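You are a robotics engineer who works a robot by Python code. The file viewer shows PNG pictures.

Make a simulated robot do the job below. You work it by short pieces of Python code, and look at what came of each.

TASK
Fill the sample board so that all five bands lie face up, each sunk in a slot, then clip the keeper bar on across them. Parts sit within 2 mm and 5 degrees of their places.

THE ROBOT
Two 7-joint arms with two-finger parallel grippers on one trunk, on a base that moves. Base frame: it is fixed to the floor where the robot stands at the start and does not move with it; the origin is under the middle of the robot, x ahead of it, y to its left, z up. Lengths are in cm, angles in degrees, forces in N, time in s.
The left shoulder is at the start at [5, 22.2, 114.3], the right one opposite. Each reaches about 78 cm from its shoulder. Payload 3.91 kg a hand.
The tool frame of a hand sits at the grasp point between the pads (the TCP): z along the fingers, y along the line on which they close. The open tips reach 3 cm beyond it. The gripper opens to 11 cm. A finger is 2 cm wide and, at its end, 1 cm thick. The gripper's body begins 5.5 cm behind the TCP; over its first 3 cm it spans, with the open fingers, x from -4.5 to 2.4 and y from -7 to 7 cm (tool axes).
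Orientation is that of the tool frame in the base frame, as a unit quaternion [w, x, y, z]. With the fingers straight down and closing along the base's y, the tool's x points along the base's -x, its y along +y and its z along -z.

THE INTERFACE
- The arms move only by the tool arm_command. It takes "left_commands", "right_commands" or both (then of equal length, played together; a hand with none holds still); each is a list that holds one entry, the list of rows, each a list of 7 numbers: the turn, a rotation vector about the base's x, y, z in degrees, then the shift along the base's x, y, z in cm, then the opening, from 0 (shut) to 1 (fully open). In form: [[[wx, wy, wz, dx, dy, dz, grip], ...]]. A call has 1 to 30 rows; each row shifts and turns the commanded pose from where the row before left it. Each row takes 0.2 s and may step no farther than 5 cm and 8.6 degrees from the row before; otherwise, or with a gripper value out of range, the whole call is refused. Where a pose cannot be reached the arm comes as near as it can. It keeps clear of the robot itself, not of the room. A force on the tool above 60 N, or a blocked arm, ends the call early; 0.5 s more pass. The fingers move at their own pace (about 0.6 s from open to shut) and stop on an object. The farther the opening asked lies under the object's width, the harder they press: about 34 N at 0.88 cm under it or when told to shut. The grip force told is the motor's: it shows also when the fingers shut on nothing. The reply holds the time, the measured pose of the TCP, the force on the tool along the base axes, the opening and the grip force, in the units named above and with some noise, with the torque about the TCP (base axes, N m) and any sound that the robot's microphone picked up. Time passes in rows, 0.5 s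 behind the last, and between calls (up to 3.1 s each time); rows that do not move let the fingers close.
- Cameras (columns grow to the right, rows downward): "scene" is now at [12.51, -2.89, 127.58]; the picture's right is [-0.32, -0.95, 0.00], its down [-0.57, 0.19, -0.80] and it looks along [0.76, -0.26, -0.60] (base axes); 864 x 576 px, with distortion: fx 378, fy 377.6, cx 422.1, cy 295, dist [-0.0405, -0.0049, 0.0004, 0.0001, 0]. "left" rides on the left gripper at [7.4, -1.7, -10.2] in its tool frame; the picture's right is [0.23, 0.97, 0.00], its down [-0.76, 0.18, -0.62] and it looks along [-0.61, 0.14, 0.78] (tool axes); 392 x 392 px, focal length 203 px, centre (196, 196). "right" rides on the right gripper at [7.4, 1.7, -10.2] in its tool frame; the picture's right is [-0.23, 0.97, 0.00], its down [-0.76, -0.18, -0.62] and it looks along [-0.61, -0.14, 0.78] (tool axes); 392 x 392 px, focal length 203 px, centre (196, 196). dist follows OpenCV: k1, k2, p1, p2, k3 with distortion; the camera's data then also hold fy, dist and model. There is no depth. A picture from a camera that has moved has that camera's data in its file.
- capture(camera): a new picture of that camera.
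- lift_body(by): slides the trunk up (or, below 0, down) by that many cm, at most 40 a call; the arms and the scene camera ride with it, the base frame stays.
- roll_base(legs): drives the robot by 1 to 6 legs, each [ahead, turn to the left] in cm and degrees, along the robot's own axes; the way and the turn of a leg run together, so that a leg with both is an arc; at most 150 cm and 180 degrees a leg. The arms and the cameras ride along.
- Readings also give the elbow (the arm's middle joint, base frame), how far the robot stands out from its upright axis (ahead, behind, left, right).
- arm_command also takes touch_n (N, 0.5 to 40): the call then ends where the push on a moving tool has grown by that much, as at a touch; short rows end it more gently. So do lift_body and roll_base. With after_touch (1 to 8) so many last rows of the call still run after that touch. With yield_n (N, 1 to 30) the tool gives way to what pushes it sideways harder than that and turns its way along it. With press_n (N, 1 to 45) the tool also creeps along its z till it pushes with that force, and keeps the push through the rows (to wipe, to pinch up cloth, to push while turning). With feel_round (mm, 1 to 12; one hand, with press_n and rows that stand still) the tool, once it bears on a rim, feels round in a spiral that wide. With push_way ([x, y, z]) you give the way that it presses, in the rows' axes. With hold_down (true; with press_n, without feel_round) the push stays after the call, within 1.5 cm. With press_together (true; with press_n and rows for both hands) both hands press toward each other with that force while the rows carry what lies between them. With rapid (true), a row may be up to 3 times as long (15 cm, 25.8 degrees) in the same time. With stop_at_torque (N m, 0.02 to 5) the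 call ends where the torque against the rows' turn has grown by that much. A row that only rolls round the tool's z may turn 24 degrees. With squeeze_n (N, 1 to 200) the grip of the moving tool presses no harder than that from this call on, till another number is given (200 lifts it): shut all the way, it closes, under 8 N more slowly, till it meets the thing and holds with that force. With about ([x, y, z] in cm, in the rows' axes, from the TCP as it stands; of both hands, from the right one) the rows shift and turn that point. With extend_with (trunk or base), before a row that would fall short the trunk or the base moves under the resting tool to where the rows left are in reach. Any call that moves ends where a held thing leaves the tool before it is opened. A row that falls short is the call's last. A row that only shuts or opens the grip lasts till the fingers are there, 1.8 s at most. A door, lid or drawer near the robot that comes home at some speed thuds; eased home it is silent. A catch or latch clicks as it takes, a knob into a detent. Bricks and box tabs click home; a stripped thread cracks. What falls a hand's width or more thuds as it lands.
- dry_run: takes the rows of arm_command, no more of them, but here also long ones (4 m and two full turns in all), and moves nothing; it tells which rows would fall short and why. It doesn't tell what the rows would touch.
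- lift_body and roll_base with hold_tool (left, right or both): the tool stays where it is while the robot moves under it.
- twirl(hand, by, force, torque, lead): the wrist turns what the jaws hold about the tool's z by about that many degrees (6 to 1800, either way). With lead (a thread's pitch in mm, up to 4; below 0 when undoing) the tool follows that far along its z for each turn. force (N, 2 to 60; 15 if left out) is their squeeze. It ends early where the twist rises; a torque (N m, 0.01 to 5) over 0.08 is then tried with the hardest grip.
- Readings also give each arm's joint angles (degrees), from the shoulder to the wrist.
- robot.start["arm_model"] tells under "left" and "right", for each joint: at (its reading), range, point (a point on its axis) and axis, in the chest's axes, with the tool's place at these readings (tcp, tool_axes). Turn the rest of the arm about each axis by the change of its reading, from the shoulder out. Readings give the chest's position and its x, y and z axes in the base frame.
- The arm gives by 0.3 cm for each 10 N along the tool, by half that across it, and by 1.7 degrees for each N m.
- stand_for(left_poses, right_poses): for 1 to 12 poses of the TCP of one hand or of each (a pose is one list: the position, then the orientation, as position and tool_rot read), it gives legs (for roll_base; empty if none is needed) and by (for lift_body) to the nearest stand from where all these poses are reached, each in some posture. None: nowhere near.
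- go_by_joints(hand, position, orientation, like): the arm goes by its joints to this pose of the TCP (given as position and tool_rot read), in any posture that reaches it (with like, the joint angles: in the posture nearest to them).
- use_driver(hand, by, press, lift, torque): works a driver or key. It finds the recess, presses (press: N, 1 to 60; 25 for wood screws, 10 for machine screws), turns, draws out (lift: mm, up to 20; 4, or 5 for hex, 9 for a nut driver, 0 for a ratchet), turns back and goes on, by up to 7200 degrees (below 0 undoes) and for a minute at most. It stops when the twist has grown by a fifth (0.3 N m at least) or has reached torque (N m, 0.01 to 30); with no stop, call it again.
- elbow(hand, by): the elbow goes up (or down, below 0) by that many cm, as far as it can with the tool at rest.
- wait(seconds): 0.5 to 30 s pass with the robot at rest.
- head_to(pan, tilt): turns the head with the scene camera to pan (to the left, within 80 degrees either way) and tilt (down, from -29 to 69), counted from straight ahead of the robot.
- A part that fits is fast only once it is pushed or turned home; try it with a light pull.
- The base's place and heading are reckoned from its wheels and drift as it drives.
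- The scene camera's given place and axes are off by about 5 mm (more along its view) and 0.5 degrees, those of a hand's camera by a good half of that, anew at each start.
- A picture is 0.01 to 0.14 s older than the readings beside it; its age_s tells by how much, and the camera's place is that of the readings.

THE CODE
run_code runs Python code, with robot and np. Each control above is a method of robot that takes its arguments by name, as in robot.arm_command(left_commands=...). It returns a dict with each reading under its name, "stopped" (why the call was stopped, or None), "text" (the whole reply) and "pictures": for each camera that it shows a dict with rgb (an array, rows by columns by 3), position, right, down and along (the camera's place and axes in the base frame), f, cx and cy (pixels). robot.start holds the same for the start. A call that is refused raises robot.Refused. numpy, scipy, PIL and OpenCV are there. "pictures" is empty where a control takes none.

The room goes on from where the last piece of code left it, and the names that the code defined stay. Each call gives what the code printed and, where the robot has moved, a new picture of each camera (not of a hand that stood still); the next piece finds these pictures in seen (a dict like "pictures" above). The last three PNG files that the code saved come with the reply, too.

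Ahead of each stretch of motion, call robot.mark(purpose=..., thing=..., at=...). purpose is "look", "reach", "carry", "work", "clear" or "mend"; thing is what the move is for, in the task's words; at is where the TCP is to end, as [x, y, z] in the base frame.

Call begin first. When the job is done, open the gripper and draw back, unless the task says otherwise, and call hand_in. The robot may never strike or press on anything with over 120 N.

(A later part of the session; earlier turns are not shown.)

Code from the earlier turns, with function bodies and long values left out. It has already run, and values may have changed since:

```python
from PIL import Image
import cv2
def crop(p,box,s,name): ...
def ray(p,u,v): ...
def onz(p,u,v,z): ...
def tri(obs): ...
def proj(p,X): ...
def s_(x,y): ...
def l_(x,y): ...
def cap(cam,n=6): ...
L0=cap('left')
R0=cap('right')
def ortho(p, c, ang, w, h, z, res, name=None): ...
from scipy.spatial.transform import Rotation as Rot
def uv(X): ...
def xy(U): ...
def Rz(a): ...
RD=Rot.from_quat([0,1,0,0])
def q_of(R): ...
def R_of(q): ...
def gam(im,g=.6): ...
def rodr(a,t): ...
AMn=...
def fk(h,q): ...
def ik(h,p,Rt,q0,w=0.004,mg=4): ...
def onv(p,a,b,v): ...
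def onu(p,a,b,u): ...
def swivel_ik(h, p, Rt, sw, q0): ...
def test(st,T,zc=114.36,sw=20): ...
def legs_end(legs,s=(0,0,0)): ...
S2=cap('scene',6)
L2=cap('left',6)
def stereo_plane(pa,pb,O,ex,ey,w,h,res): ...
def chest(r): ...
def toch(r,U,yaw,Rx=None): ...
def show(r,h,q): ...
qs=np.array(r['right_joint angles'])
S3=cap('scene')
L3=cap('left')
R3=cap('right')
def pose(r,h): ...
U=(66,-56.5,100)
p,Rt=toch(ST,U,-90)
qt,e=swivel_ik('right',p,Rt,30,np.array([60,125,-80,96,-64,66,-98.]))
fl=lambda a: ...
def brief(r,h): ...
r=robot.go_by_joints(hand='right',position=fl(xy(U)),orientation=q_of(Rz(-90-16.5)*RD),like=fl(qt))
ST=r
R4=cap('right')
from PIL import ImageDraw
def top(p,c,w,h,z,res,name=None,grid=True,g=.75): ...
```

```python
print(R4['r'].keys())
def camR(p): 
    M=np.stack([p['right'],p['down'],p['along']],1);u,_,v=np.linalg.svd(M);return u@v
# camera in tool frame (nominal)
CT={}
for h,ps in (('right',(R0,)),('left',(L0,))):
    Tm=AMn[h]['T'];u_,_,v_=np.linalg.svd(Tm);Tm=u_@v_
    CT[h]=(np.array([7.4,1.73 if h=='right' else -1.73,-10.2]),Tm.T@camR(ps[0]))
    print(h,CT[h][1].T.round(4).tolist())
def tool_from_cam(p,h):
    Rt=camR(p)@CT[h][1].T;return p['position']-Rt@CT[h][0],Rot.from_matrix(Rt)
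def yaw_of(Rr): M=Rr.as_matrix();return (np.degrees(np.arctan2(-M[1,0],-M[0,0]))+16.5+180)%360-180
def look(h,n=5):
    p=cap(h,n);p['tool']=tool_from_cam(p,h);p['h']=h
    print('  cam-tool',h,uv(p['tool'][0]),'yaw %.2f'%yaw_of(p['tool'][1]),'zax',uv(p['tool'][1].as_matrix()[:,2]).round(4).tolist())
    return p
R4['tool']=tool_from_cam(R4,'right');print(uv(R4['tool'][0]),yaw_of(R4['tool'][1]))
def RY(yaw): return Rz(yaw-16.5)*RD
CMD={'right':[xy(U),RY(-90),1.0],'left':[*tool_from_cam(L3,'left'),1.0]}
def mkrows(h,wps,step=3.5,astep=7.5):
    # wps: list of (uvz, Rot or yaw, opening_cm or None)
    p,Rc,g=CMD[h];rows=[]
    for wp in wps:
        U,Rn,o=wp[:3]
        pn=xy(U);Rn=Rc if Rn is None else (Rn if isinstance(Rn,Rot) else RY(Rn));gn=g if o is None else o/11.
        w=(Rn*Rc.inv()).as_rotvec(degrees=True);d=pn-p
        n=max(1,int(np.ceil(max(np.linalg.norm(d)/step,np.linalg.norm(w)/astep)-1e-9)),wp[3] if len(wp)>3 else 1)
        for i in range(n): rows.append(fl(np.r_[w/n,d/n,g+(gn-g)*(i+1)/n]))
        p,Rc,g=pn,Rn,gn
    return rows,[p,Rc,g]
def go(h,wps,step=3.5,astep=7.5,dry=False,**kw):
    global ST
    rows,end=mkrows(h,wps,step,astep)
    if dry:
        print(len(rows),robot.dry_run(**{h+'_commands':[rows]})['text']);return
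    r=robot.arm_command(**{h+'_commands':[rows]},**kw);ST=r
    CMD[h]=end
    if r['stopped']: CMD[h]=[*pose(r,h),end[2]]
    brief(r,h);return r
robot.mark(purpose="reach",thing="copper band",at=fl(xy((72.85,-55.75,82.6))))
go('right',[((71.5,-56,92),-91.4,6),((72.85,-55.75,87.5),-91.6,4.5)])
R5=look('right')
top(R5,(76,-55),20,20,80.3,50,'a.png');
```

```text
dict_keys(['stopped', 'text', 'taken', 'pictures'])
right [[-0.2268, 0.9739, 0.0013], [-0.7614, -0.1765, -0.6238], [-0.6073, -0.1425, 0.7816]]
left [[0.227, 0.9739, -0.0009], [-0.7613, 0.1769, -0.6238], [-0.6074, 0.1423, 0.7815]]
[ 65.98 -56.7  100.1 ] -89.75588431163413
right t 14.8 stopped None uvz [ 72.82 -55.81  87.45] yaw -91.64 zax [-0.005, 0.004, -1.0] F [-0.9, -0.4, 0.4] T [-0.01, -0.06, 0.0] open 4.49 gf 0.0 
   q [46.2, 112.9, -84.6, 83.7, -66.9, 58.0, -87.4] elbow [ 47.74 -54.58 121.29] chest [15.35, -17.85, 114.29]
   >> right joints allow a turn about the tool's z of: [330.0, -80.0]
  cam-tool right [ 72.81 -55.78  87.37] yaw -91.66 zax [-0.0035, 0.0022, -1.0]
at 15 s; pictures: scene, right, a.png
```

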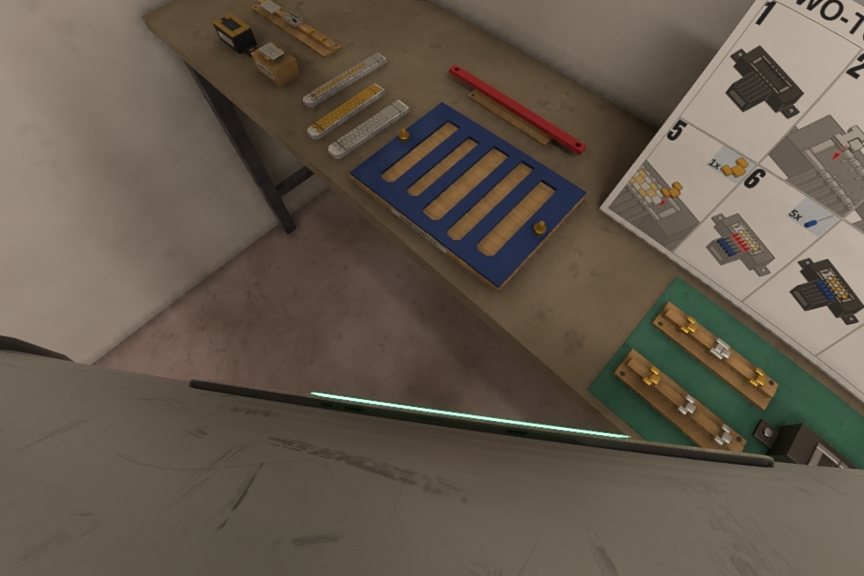

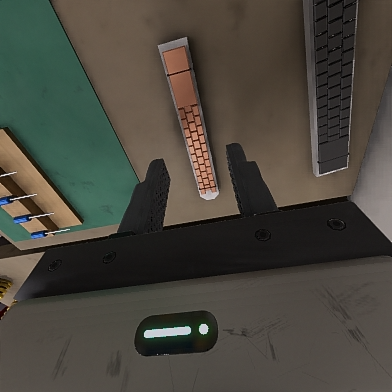

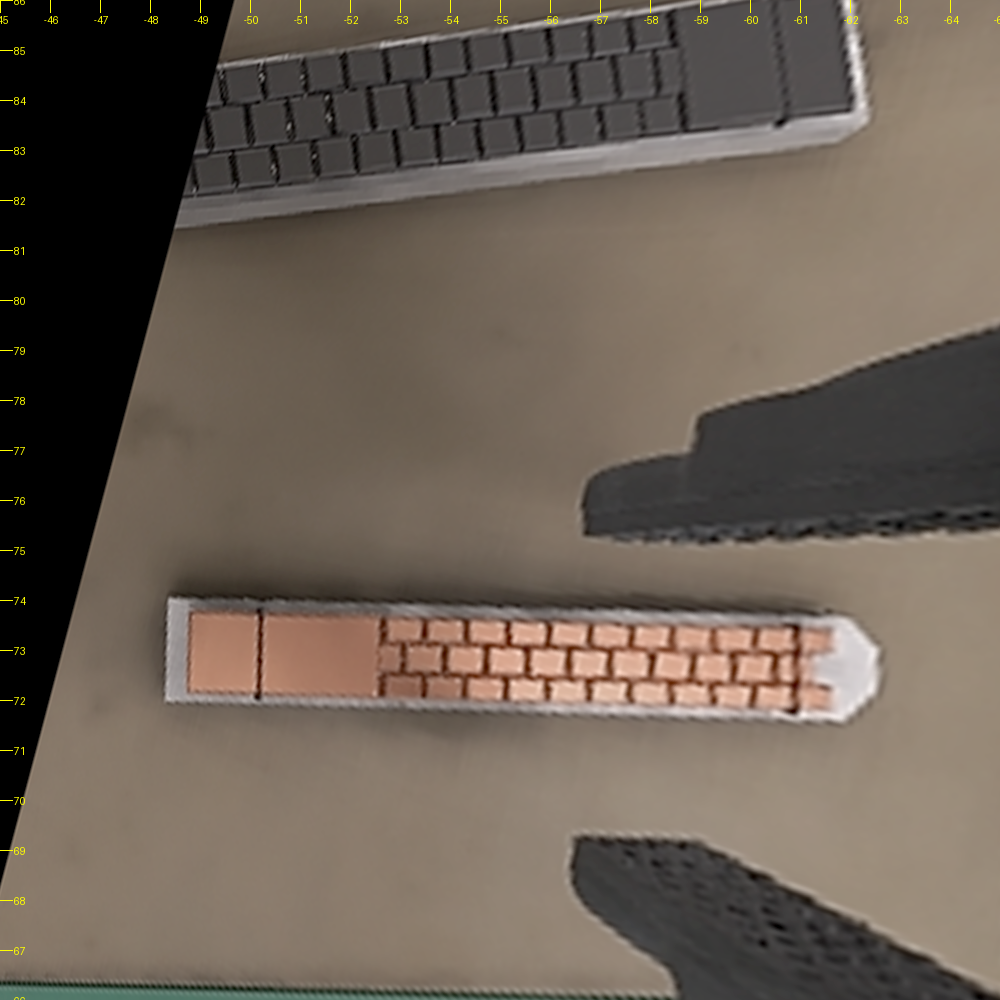

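```python
def toolcam(p,h,cal=None):
    t,M=(cal or CT[h]);q=dict(p);q['position']=t;q['right'],q['down'],q['along']=M.T;return q
def tview(p,h,z,xr=(-9,9),yr=(-8,8),res=60,cal=None,g=.6):
    q=toolcam(p,h,cal);xs=np.arange(xr[0],xr[1],1/res);ys=np.arange(yr[0],yr[1],1/res)
    X=np.stack(np.broadcast_arrays(xs[None,:],ys[:,None],z),-1).astype(float)
    m=proj(q,X).astype(np.float32);o=cv2.remap(p['rgb'],m[...,0],m[...,1],cv2.INTER_CUBIC)
    im=Image.fromarray(gam(o,g));d=ImageDraw.Draw(im)
    for x in range(int(np.ceil(xr[0])),int(xr[1])+1): d.line([((x-xr[0])*res,0),((x-xr[0])*res,10)],fill='yellow');d.text(((x-xr[0])*res,12),str(x),fill='yellow')
    for y in range(int(np.ceil(yr[0])),int(yr[1])+1): d.line([(0,(y-yr[0])*res),(10,(y-yr[0])*res)],fill='yellow');d.text((12,(y-yr[0])*res),str(y),fill='yellow')
    return im
def hcat(ims):
    o=Image.new('RGB',(sum(i.width for i in ims),max(i.height for i in ims)));x=0
    for i in ims:o.paste(i,(x,0));x+=i.width
    return o
def vcat(ims):
    o=Image.new('RGB',(max(i.width for i in ims),sum(i.height for i in ims)));x=0
    for i in ims:o.paste(i,(0,x));x+=i.height
    return o
ims=[]
for p,h,o in ((R4,'right',10.96),(R5,'right',4.49),(L3,'left',10.97),(L2,'left',10.97)):
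    im=tview(p,h,3.0,(-2.5,2),(-7.5,7.5),75,g=.5);d=ImageDraw.Draw(im)
    for s in (-1,1):
        for x in (-1,0,1):
            a,b=(x+2.5)*75,(s*o/2+7.5)*75;d.ellipse([a-2,b-2,a+2,b+2],fill='red')
    ims.append(im)
hcat(ims).save('a.png')
```

```text
at 15 s; pictures: a.png
```

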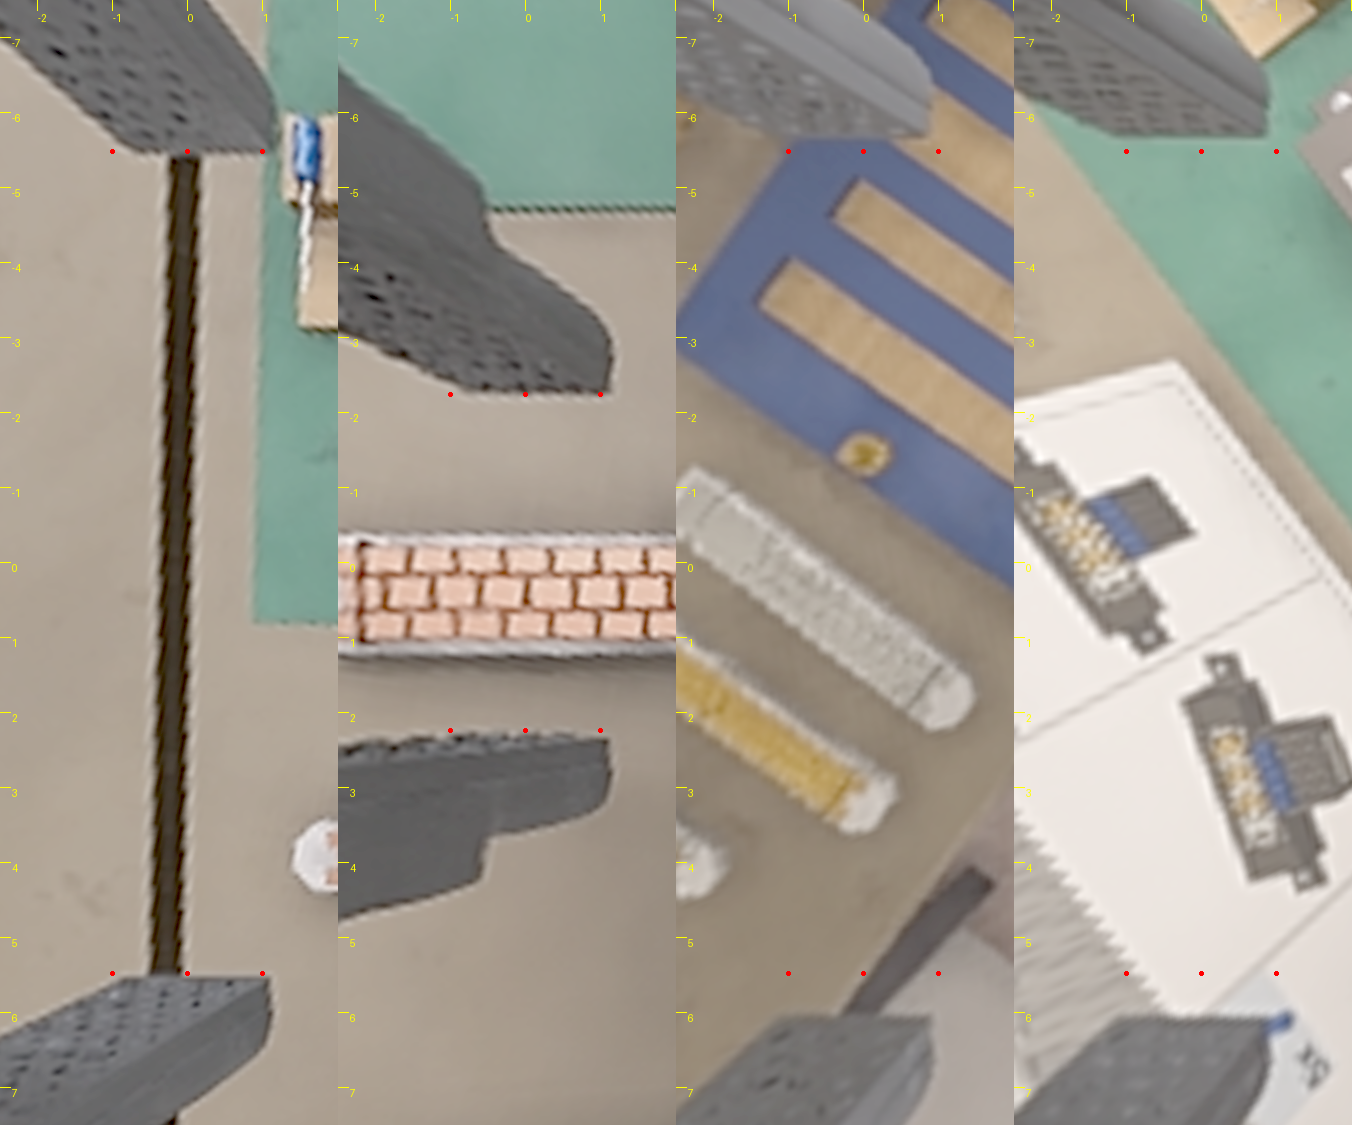

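```python
r=go('right',[((72.87,-55.6,83.0),-91.6,3.6),((72.87,-55.6,81.5),None,3.6,12)],touch_n=3)
R6=look('right')
```

```text
right t 17.6 stopped stopped in row 5 (right hand): the force on the tool changed by as much as was asked; the commanded pose now lies on the row's line, as far along as the tool got uvz [ 72.87 -55.73  83.05] yaw -91.64 zax [0.0, 0.0, -1.0] F [0.4, -0.8, 0.7] T [0.0, 0.02, 0.0] open 3.58 gf 0.0 
   q [45.2, 108.1, -90.0, 81.2, -65.9, 51.0, -87.8] elbow [ 49.95 -54.34 119.41] chest [15.36, -17.85, 114.28]
   >> right joints allow a turn about the tool's z of: [330.0, -80.0]
   >> stopped in row 5 (right hand): the force on the tool changed by as much as was asked; the commanded pose now lies on the row's line, as far along as the tool got
  cam-tool right [ 72.83 -55.68  83.05] yaw -91.59 zax [0.0031, -0.0014, -1.0]
at 18 s; pictures: scene, right
```

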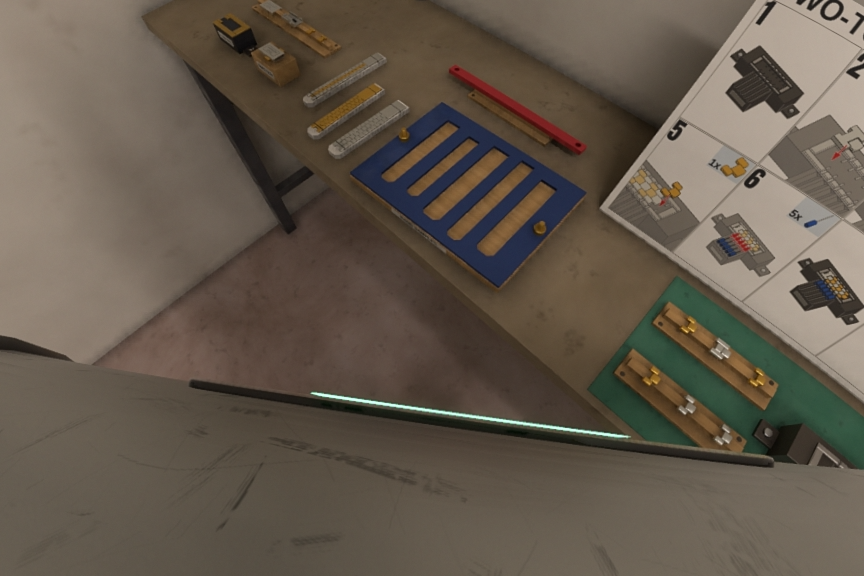

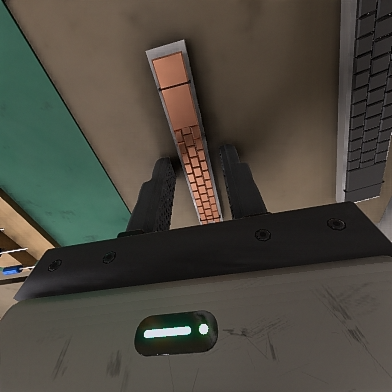

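```python
ims=[]
for z in (80.3,81.1):
    ims.append(vcat([top(p,(73,-55.5),17,6,z,45) for p in (R4,R5,R6)]))
hcat(ims).save('a.png')
ims=[]
for z in (79.2,80.0):
    ims.append(vcat([top(p,(66,-55.5),17,6,z,45) for p in (R4,R5,R6)]))
hcat(ims).save('b.png')
crop(R6,(100,20,300,250),5,'c.png')
```

```text
at 18 s; pictures: a.png, b.png, c.png
```

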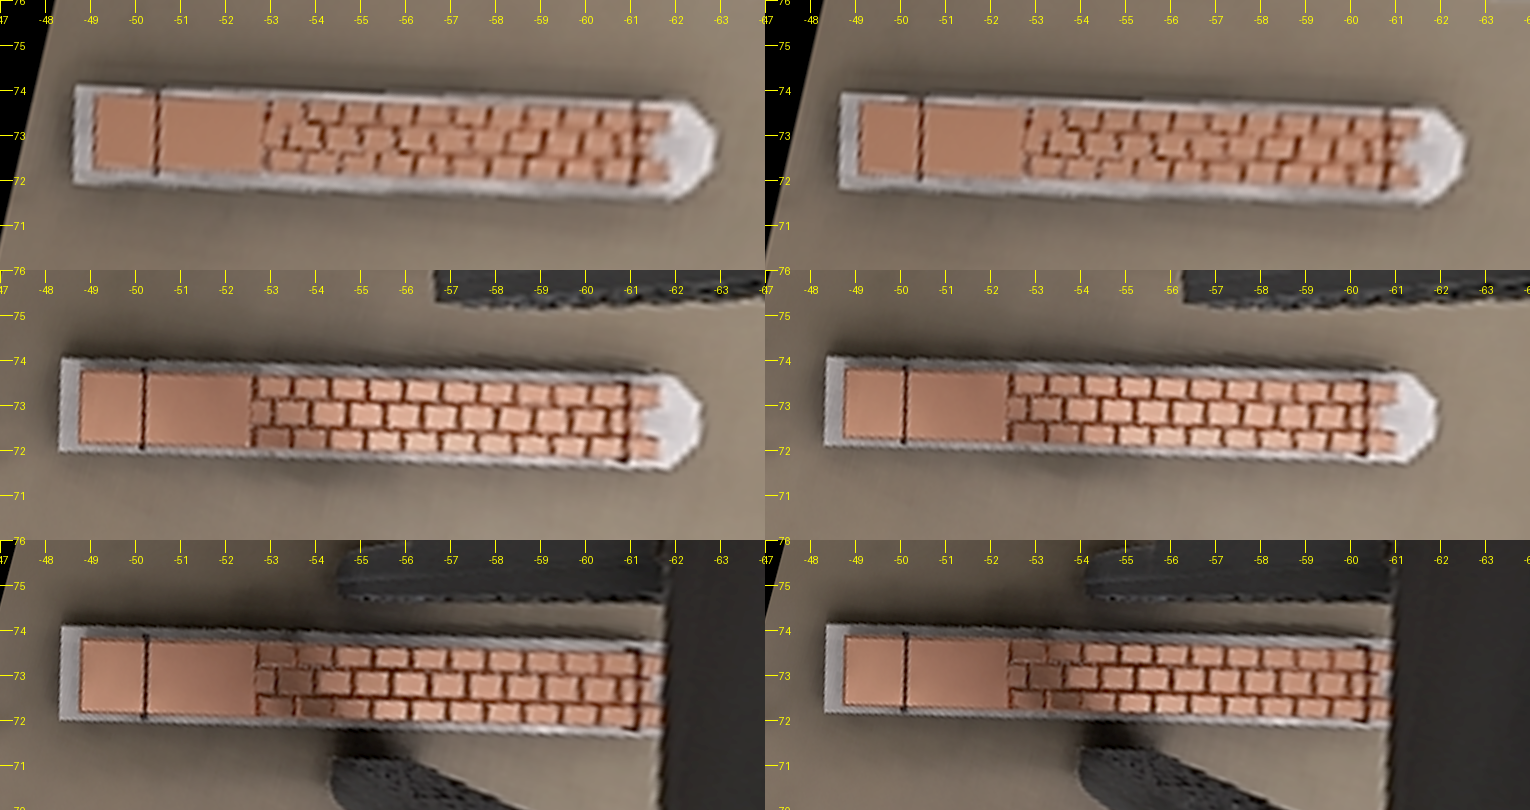

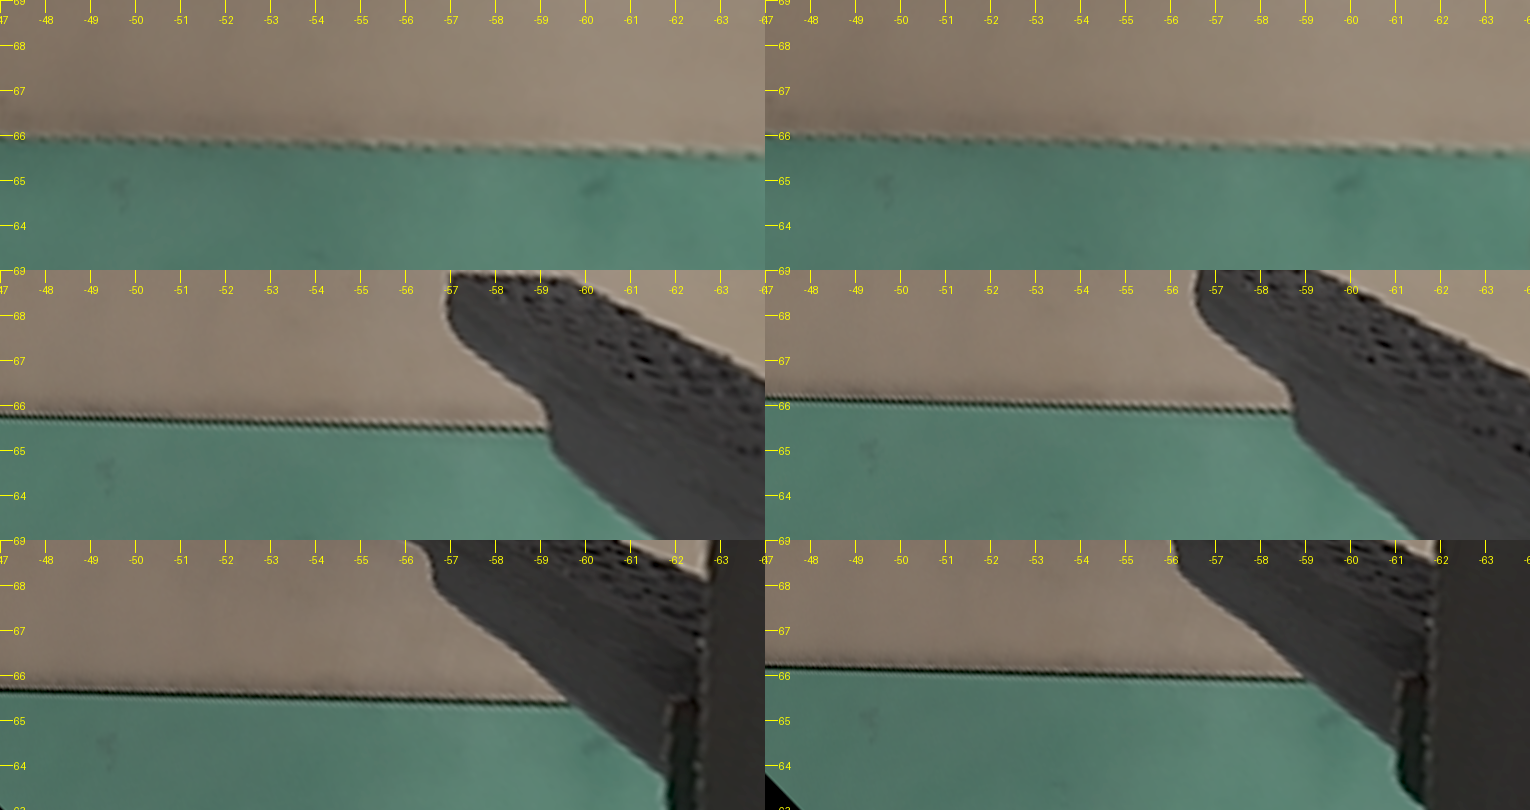

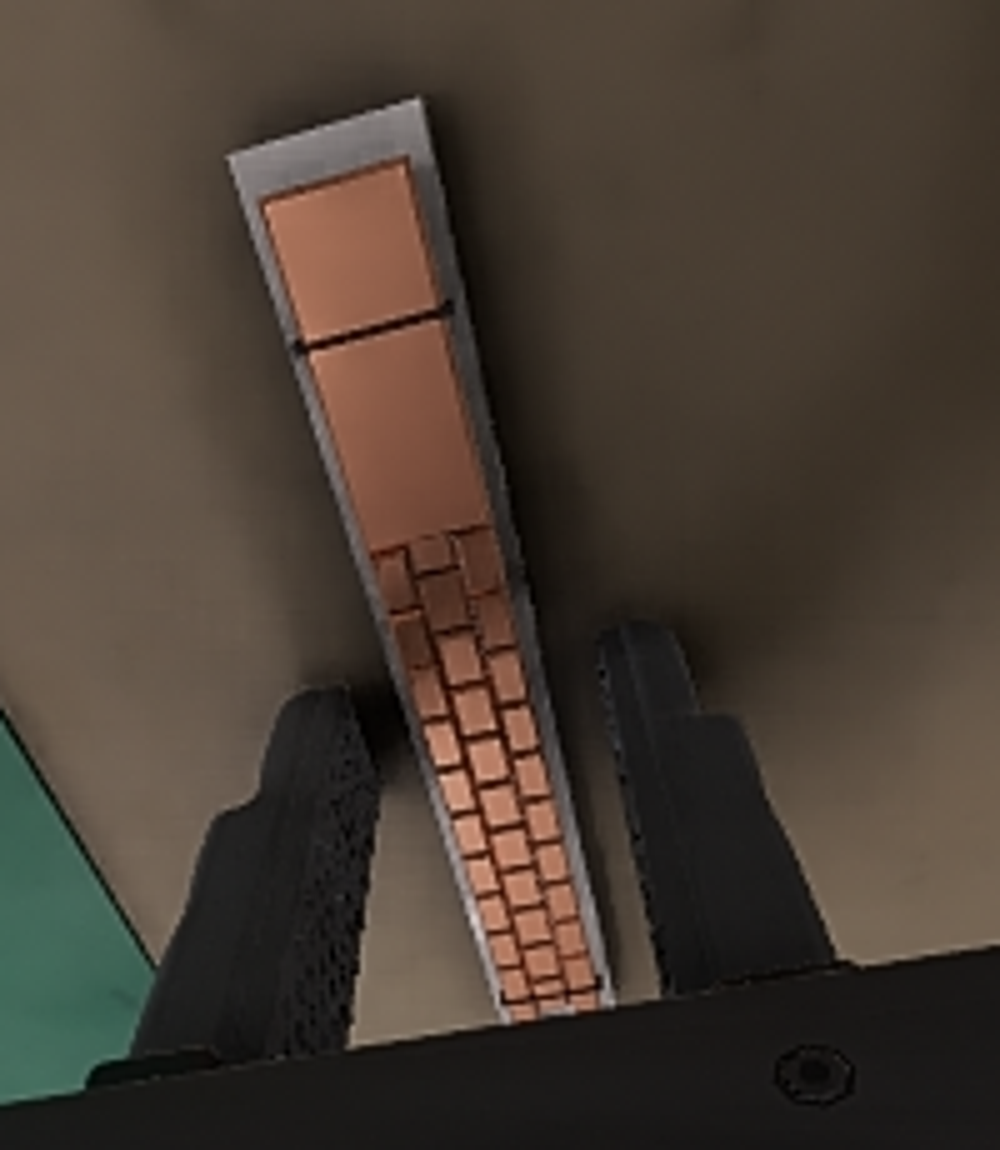

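```python
CMD['right'][1]=RY(-91.6)
r=go('right',[((72.95,-55.5,83.35),-91.6,3.0),((72.95,-55.5,83.35),None,0)],squeeze_n=30)
R7=look('right')
path=[((72.5,-55.5,87),-91.6,0),((69,-54,95),None,0),((65,-46,100),None,0),((63.5,-30,101),None,0),((62,-12,99),-110,0),((60.5,5,95),-150,0),((60,19,90),-179,0)]
go('right',path,step=4.2,astep=8.5,dry=True)
top(S3,(64,18),44,36,81.3,28,'a.png')
tview(R7,'right',2.3,(-8,9),(-3,3),80).save('b.png')
```

```text
right t 18.7 stopped None uvz [ 72.94 -55.36  83.2 ] yaw -91.57 zax [0.002, -0.001, -1.0] F [0.2, 0.1, 0.2] T [-0.03, 0.03, 0.0] open 1.92 gf 24.8 
   q [45.0, 108.2, -89.1, 81.8, -66.6, 51.5, -86.9] elbow [ 49.95 -54.34 119.41] chest [15.36, -17.86, 114.28]
   >> right joints allow a turn about the tool's z of: [330.0, -80.0]
  cam-tool right [ 73.04 -55.44  83.19] yaw -91.43 zax [0.0017, -0.0011, -1.0]
25 every row is in reach
at 19 s; pictures: scene, right, a.png, b.png
```

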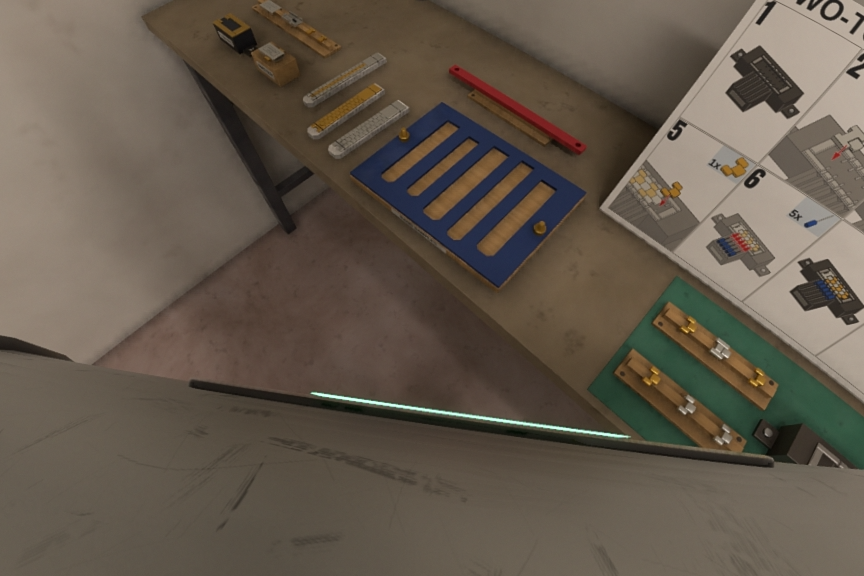

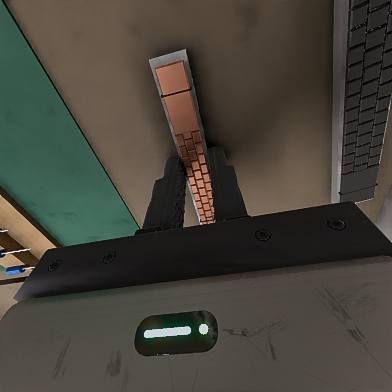

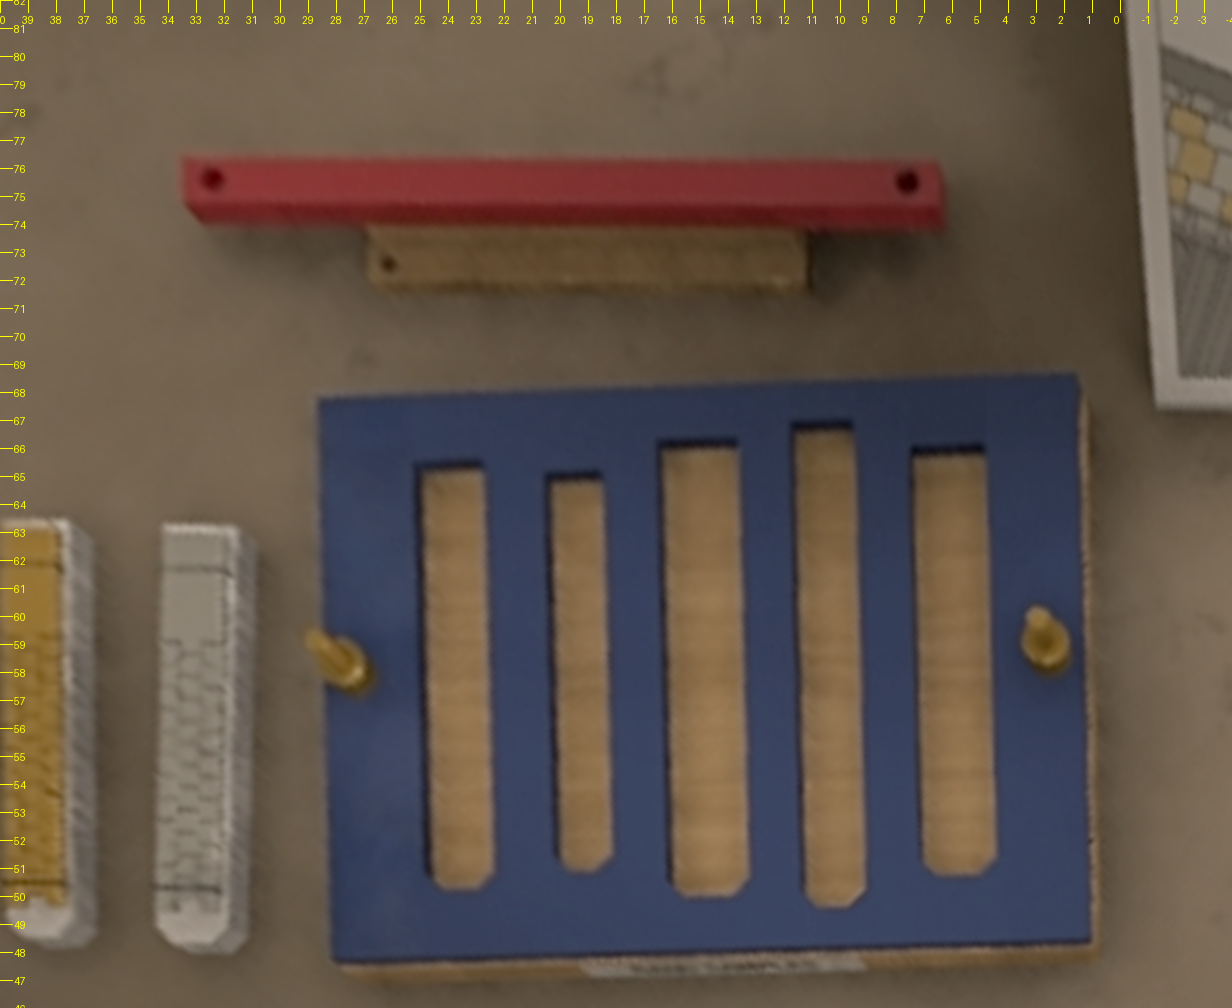

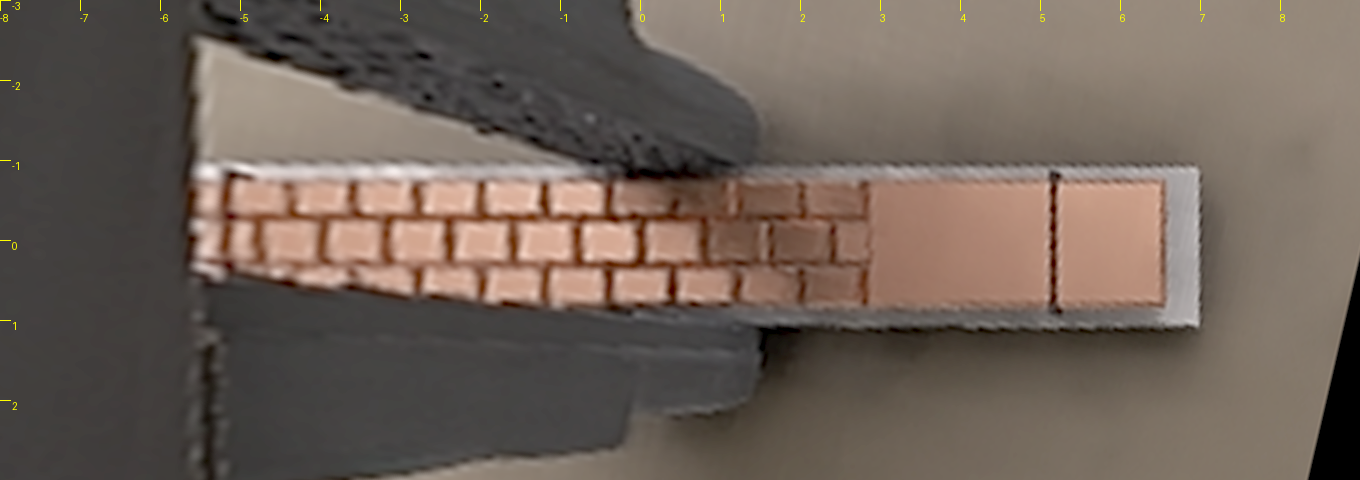

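```python
from scipy.interpolate import PchipInterpolator
def smooth(h,wps,step=4.0,astep=7.8,ease=True):
    # wps: (uvz,yaw,open) with continuous yaw; first entry = present pose
    A=np.array([[*w[0],w[1],w[2]] for w in wps],float)
    cost=lambda D:np.maximum(np.linalg.norm(D[:,:3],axis=1)/step,np.abs(D[:,3])/astep)
    s=np.r_[0,np.cumsum(cost(np.diff(A,axis=0))+1e-6)]
    D=PchipInterpolator(s,A)(np.linspace(0,s[-1],600));c=np.r_[0,np.cumsum(cost(np.diff(D,axis=0))+1e-9)]
    n=int(np.ceil(c[-1]+(1 if ease else 0)));w=np.ones(n)
    if ease and n>2:w[0]=w[-1]=.5
    t=np.cumsum(w)/w.sum()*c[-1]
    B=np.stack([np.interp(t,c,D[:,k]) for k in range(5)],1)
    return [(b[:3],b[3],b[4]) for b in B]
def here(h): return uv(CMD[h][0])
robot.mark(purpose="carry",thing="copper band",at=fl(xy((58.1,19.3,84.3))))
path=smooth('right',[(here('right'),-91.6,0),((72.5,-55.5,87),-91.6,0),((69,-54,95),-91.6,0),((65,-46,100),-91.6,0),((63.5,-30,101),-94,0),((61.5,-14,99),-114,0),((59,3,94.5),-153,0),((58.1,15.5,89.5),-178.3,0)])
print(len(path))
go('right',path,step=4.9,astep=8.55,dry=True)
r=go('right',path,step=4.9,astep=8.55)
R8=look('right')
top(R8,(59,15),30,24,81.3,42,'a.png')
tview(R8,'right',2.3,(-8,9),(-3,3),80).save('b.png')
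```

```text
24
24 every row is in reach
right t 20.9 stopped stopped in row 7 (right hand): the held thing left the tool; the commanded pose is now the measured one uvz [ 65.35 -47.12  99.43] yaw -91.57 zax [0.002, -0.004, -1.0] F [-0.2, 0.2, -0.5] T [0.03, 0.01, -0.02] open 0.0 gf 11.4 
   q [58.8, 131.8, -70.6, 115.8, -73.8, 77.1, -66.6] elbow [ 38.47 -55.8  124.66] chest [15.45, -17.88, 114.14]
   >> right joints allow a turn about the tool's z of: [260.0, -100.0]
   >> heard: thud
   >> stopped in row 7 (right hand): the held thing left the tool; the commanded pose is now the measured one
  cam-tool right [ 65.36 -47.24  99.58] yaw -91.62 zax [0.0013, -0.0046, -1.0]
at 21 s; pictures: scene, right, a.png, b.png
```

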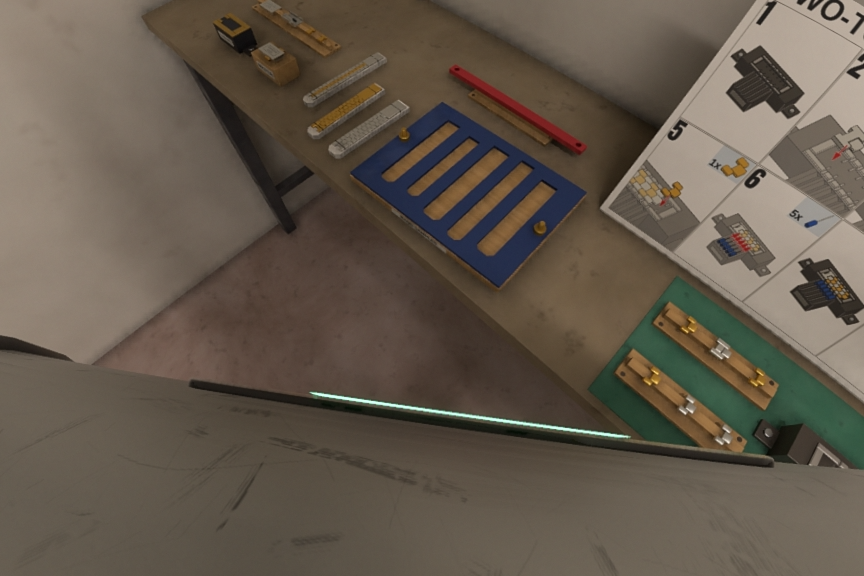

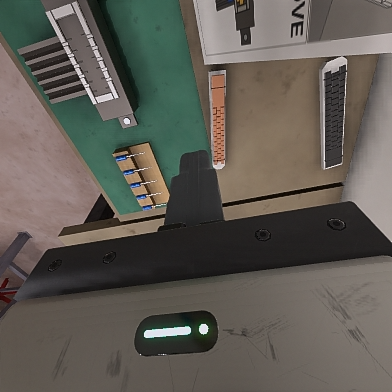

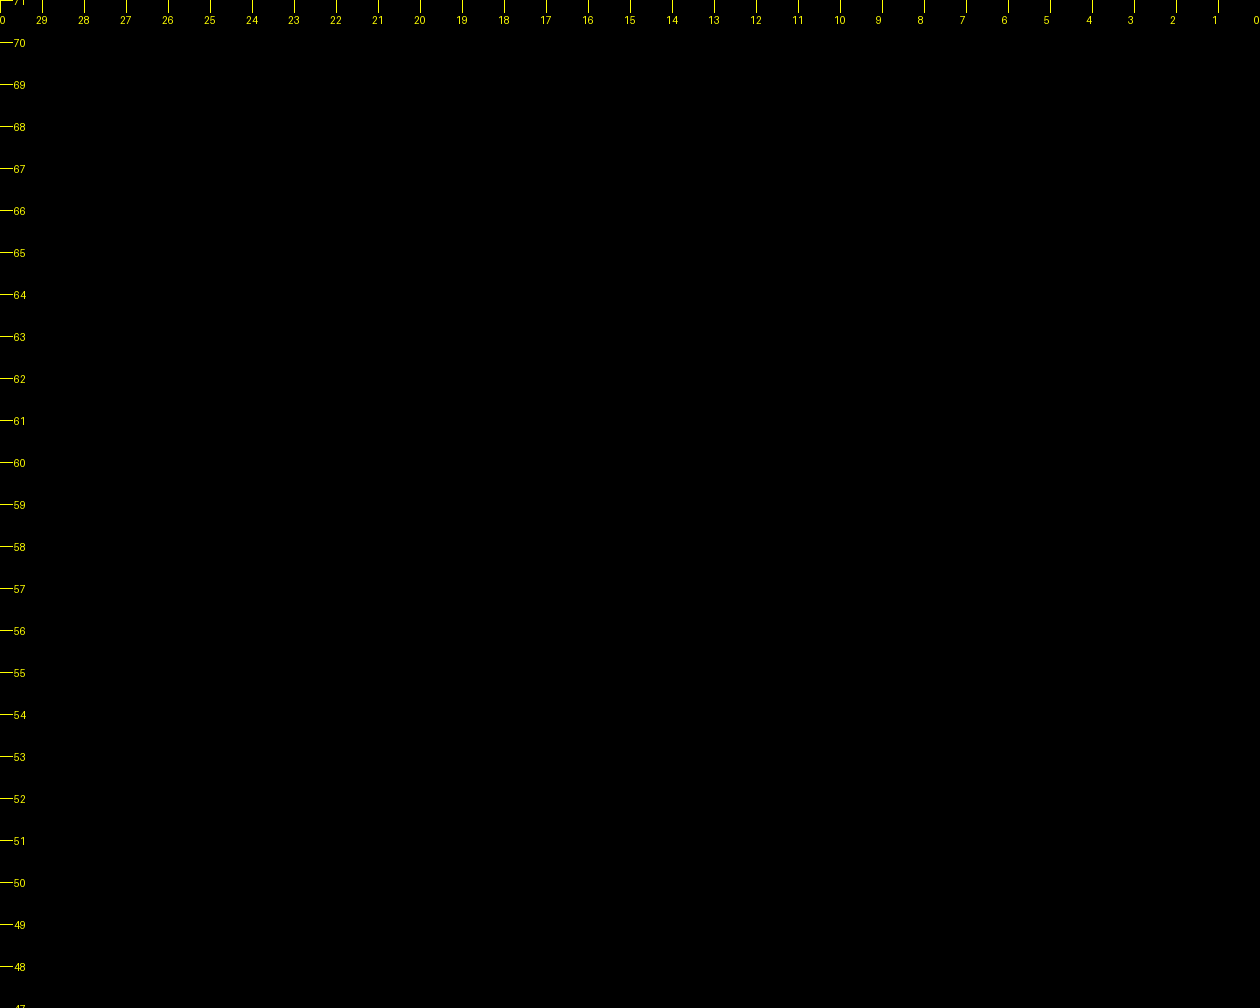

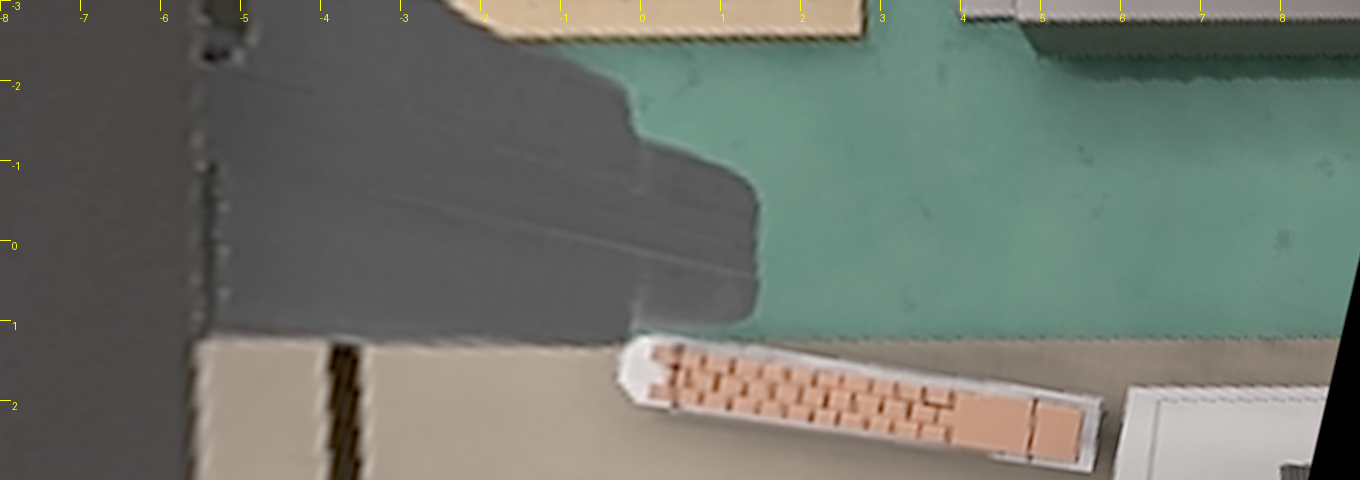

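```python
top(R8,(72,-50),32,36,80.9,30,'a.png')
vcat([top(R7,(82.5,-55),15,6,81.0,90,g=.6),top(R5,(83,-55),15,6,81.0,90,g=.6)]).save('b.png')
crop(R8,(100,0,392,240),4.5,'c.png')
print(uv(R7['position']),uv(R5['position']),uv(R8['position']))
print(r['text'])
```

```text
[ 74.94 -48.08  93.39] [ 74.79 -48.45  97.58] [ 67.29 -39.84 109.75]
time: 20.9
left_position: [48.48, 5.57, 112.09]
left_tool_rot: [0.0, -0.171, 0.985, 0.0]
left_wrist_force: [0.3, -0.4, 0.2]
left_ft_torque: [-0.01, 0.04, 0.01]
left_opening: 10.97
left_grasp_force: 0.0
left_joint angles: [105.8, 32.7, -76.7, 103.1, -71.3, 107.6, -105.0]
left_elbow: [31.59, 26.71, 121.71]
right_position: [49.28, -63.74, 99.43]
right_tool_rot: [0.002, 0.809, 0.587, -0.001]
right_wrist_force: [-0.2, 0.2, -0.5]
right_ft_torque: [0.03, 0.01, -0.02]
right_opening: 0.0
right_grasp_force: 11.4
right_joint angles: [58.8, 131.8, -70.6, 115.8, -73.8, 77.1, -66.6]
right_elbow: [21.04, -64.43, 124.66]
right joints allow a turn about the tool's z of: [260.0, -100.0]
trunk travel left (down, up): [-38.4, 9.8]
robot x, y, heading: [15.18, -17.88, 19.9]
stands out: [43.4, 29.3, 43.1, 59.9]
chest position: [15.45, -17.88, 114.14]
chest axes: [[0.9417, 0.3366, -0.0001], [-0.3366, 0.9417, -0.0003], [-0.0001, 0.0003, 1.0]]
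head pan, tilt: [8.0, 65.9]
heard: thud
stopped in row 7 (right hand): the held thing left the tool; the commanded pose is now the measured one
at 21 s; pictures: a.png, b.png, c.png
```

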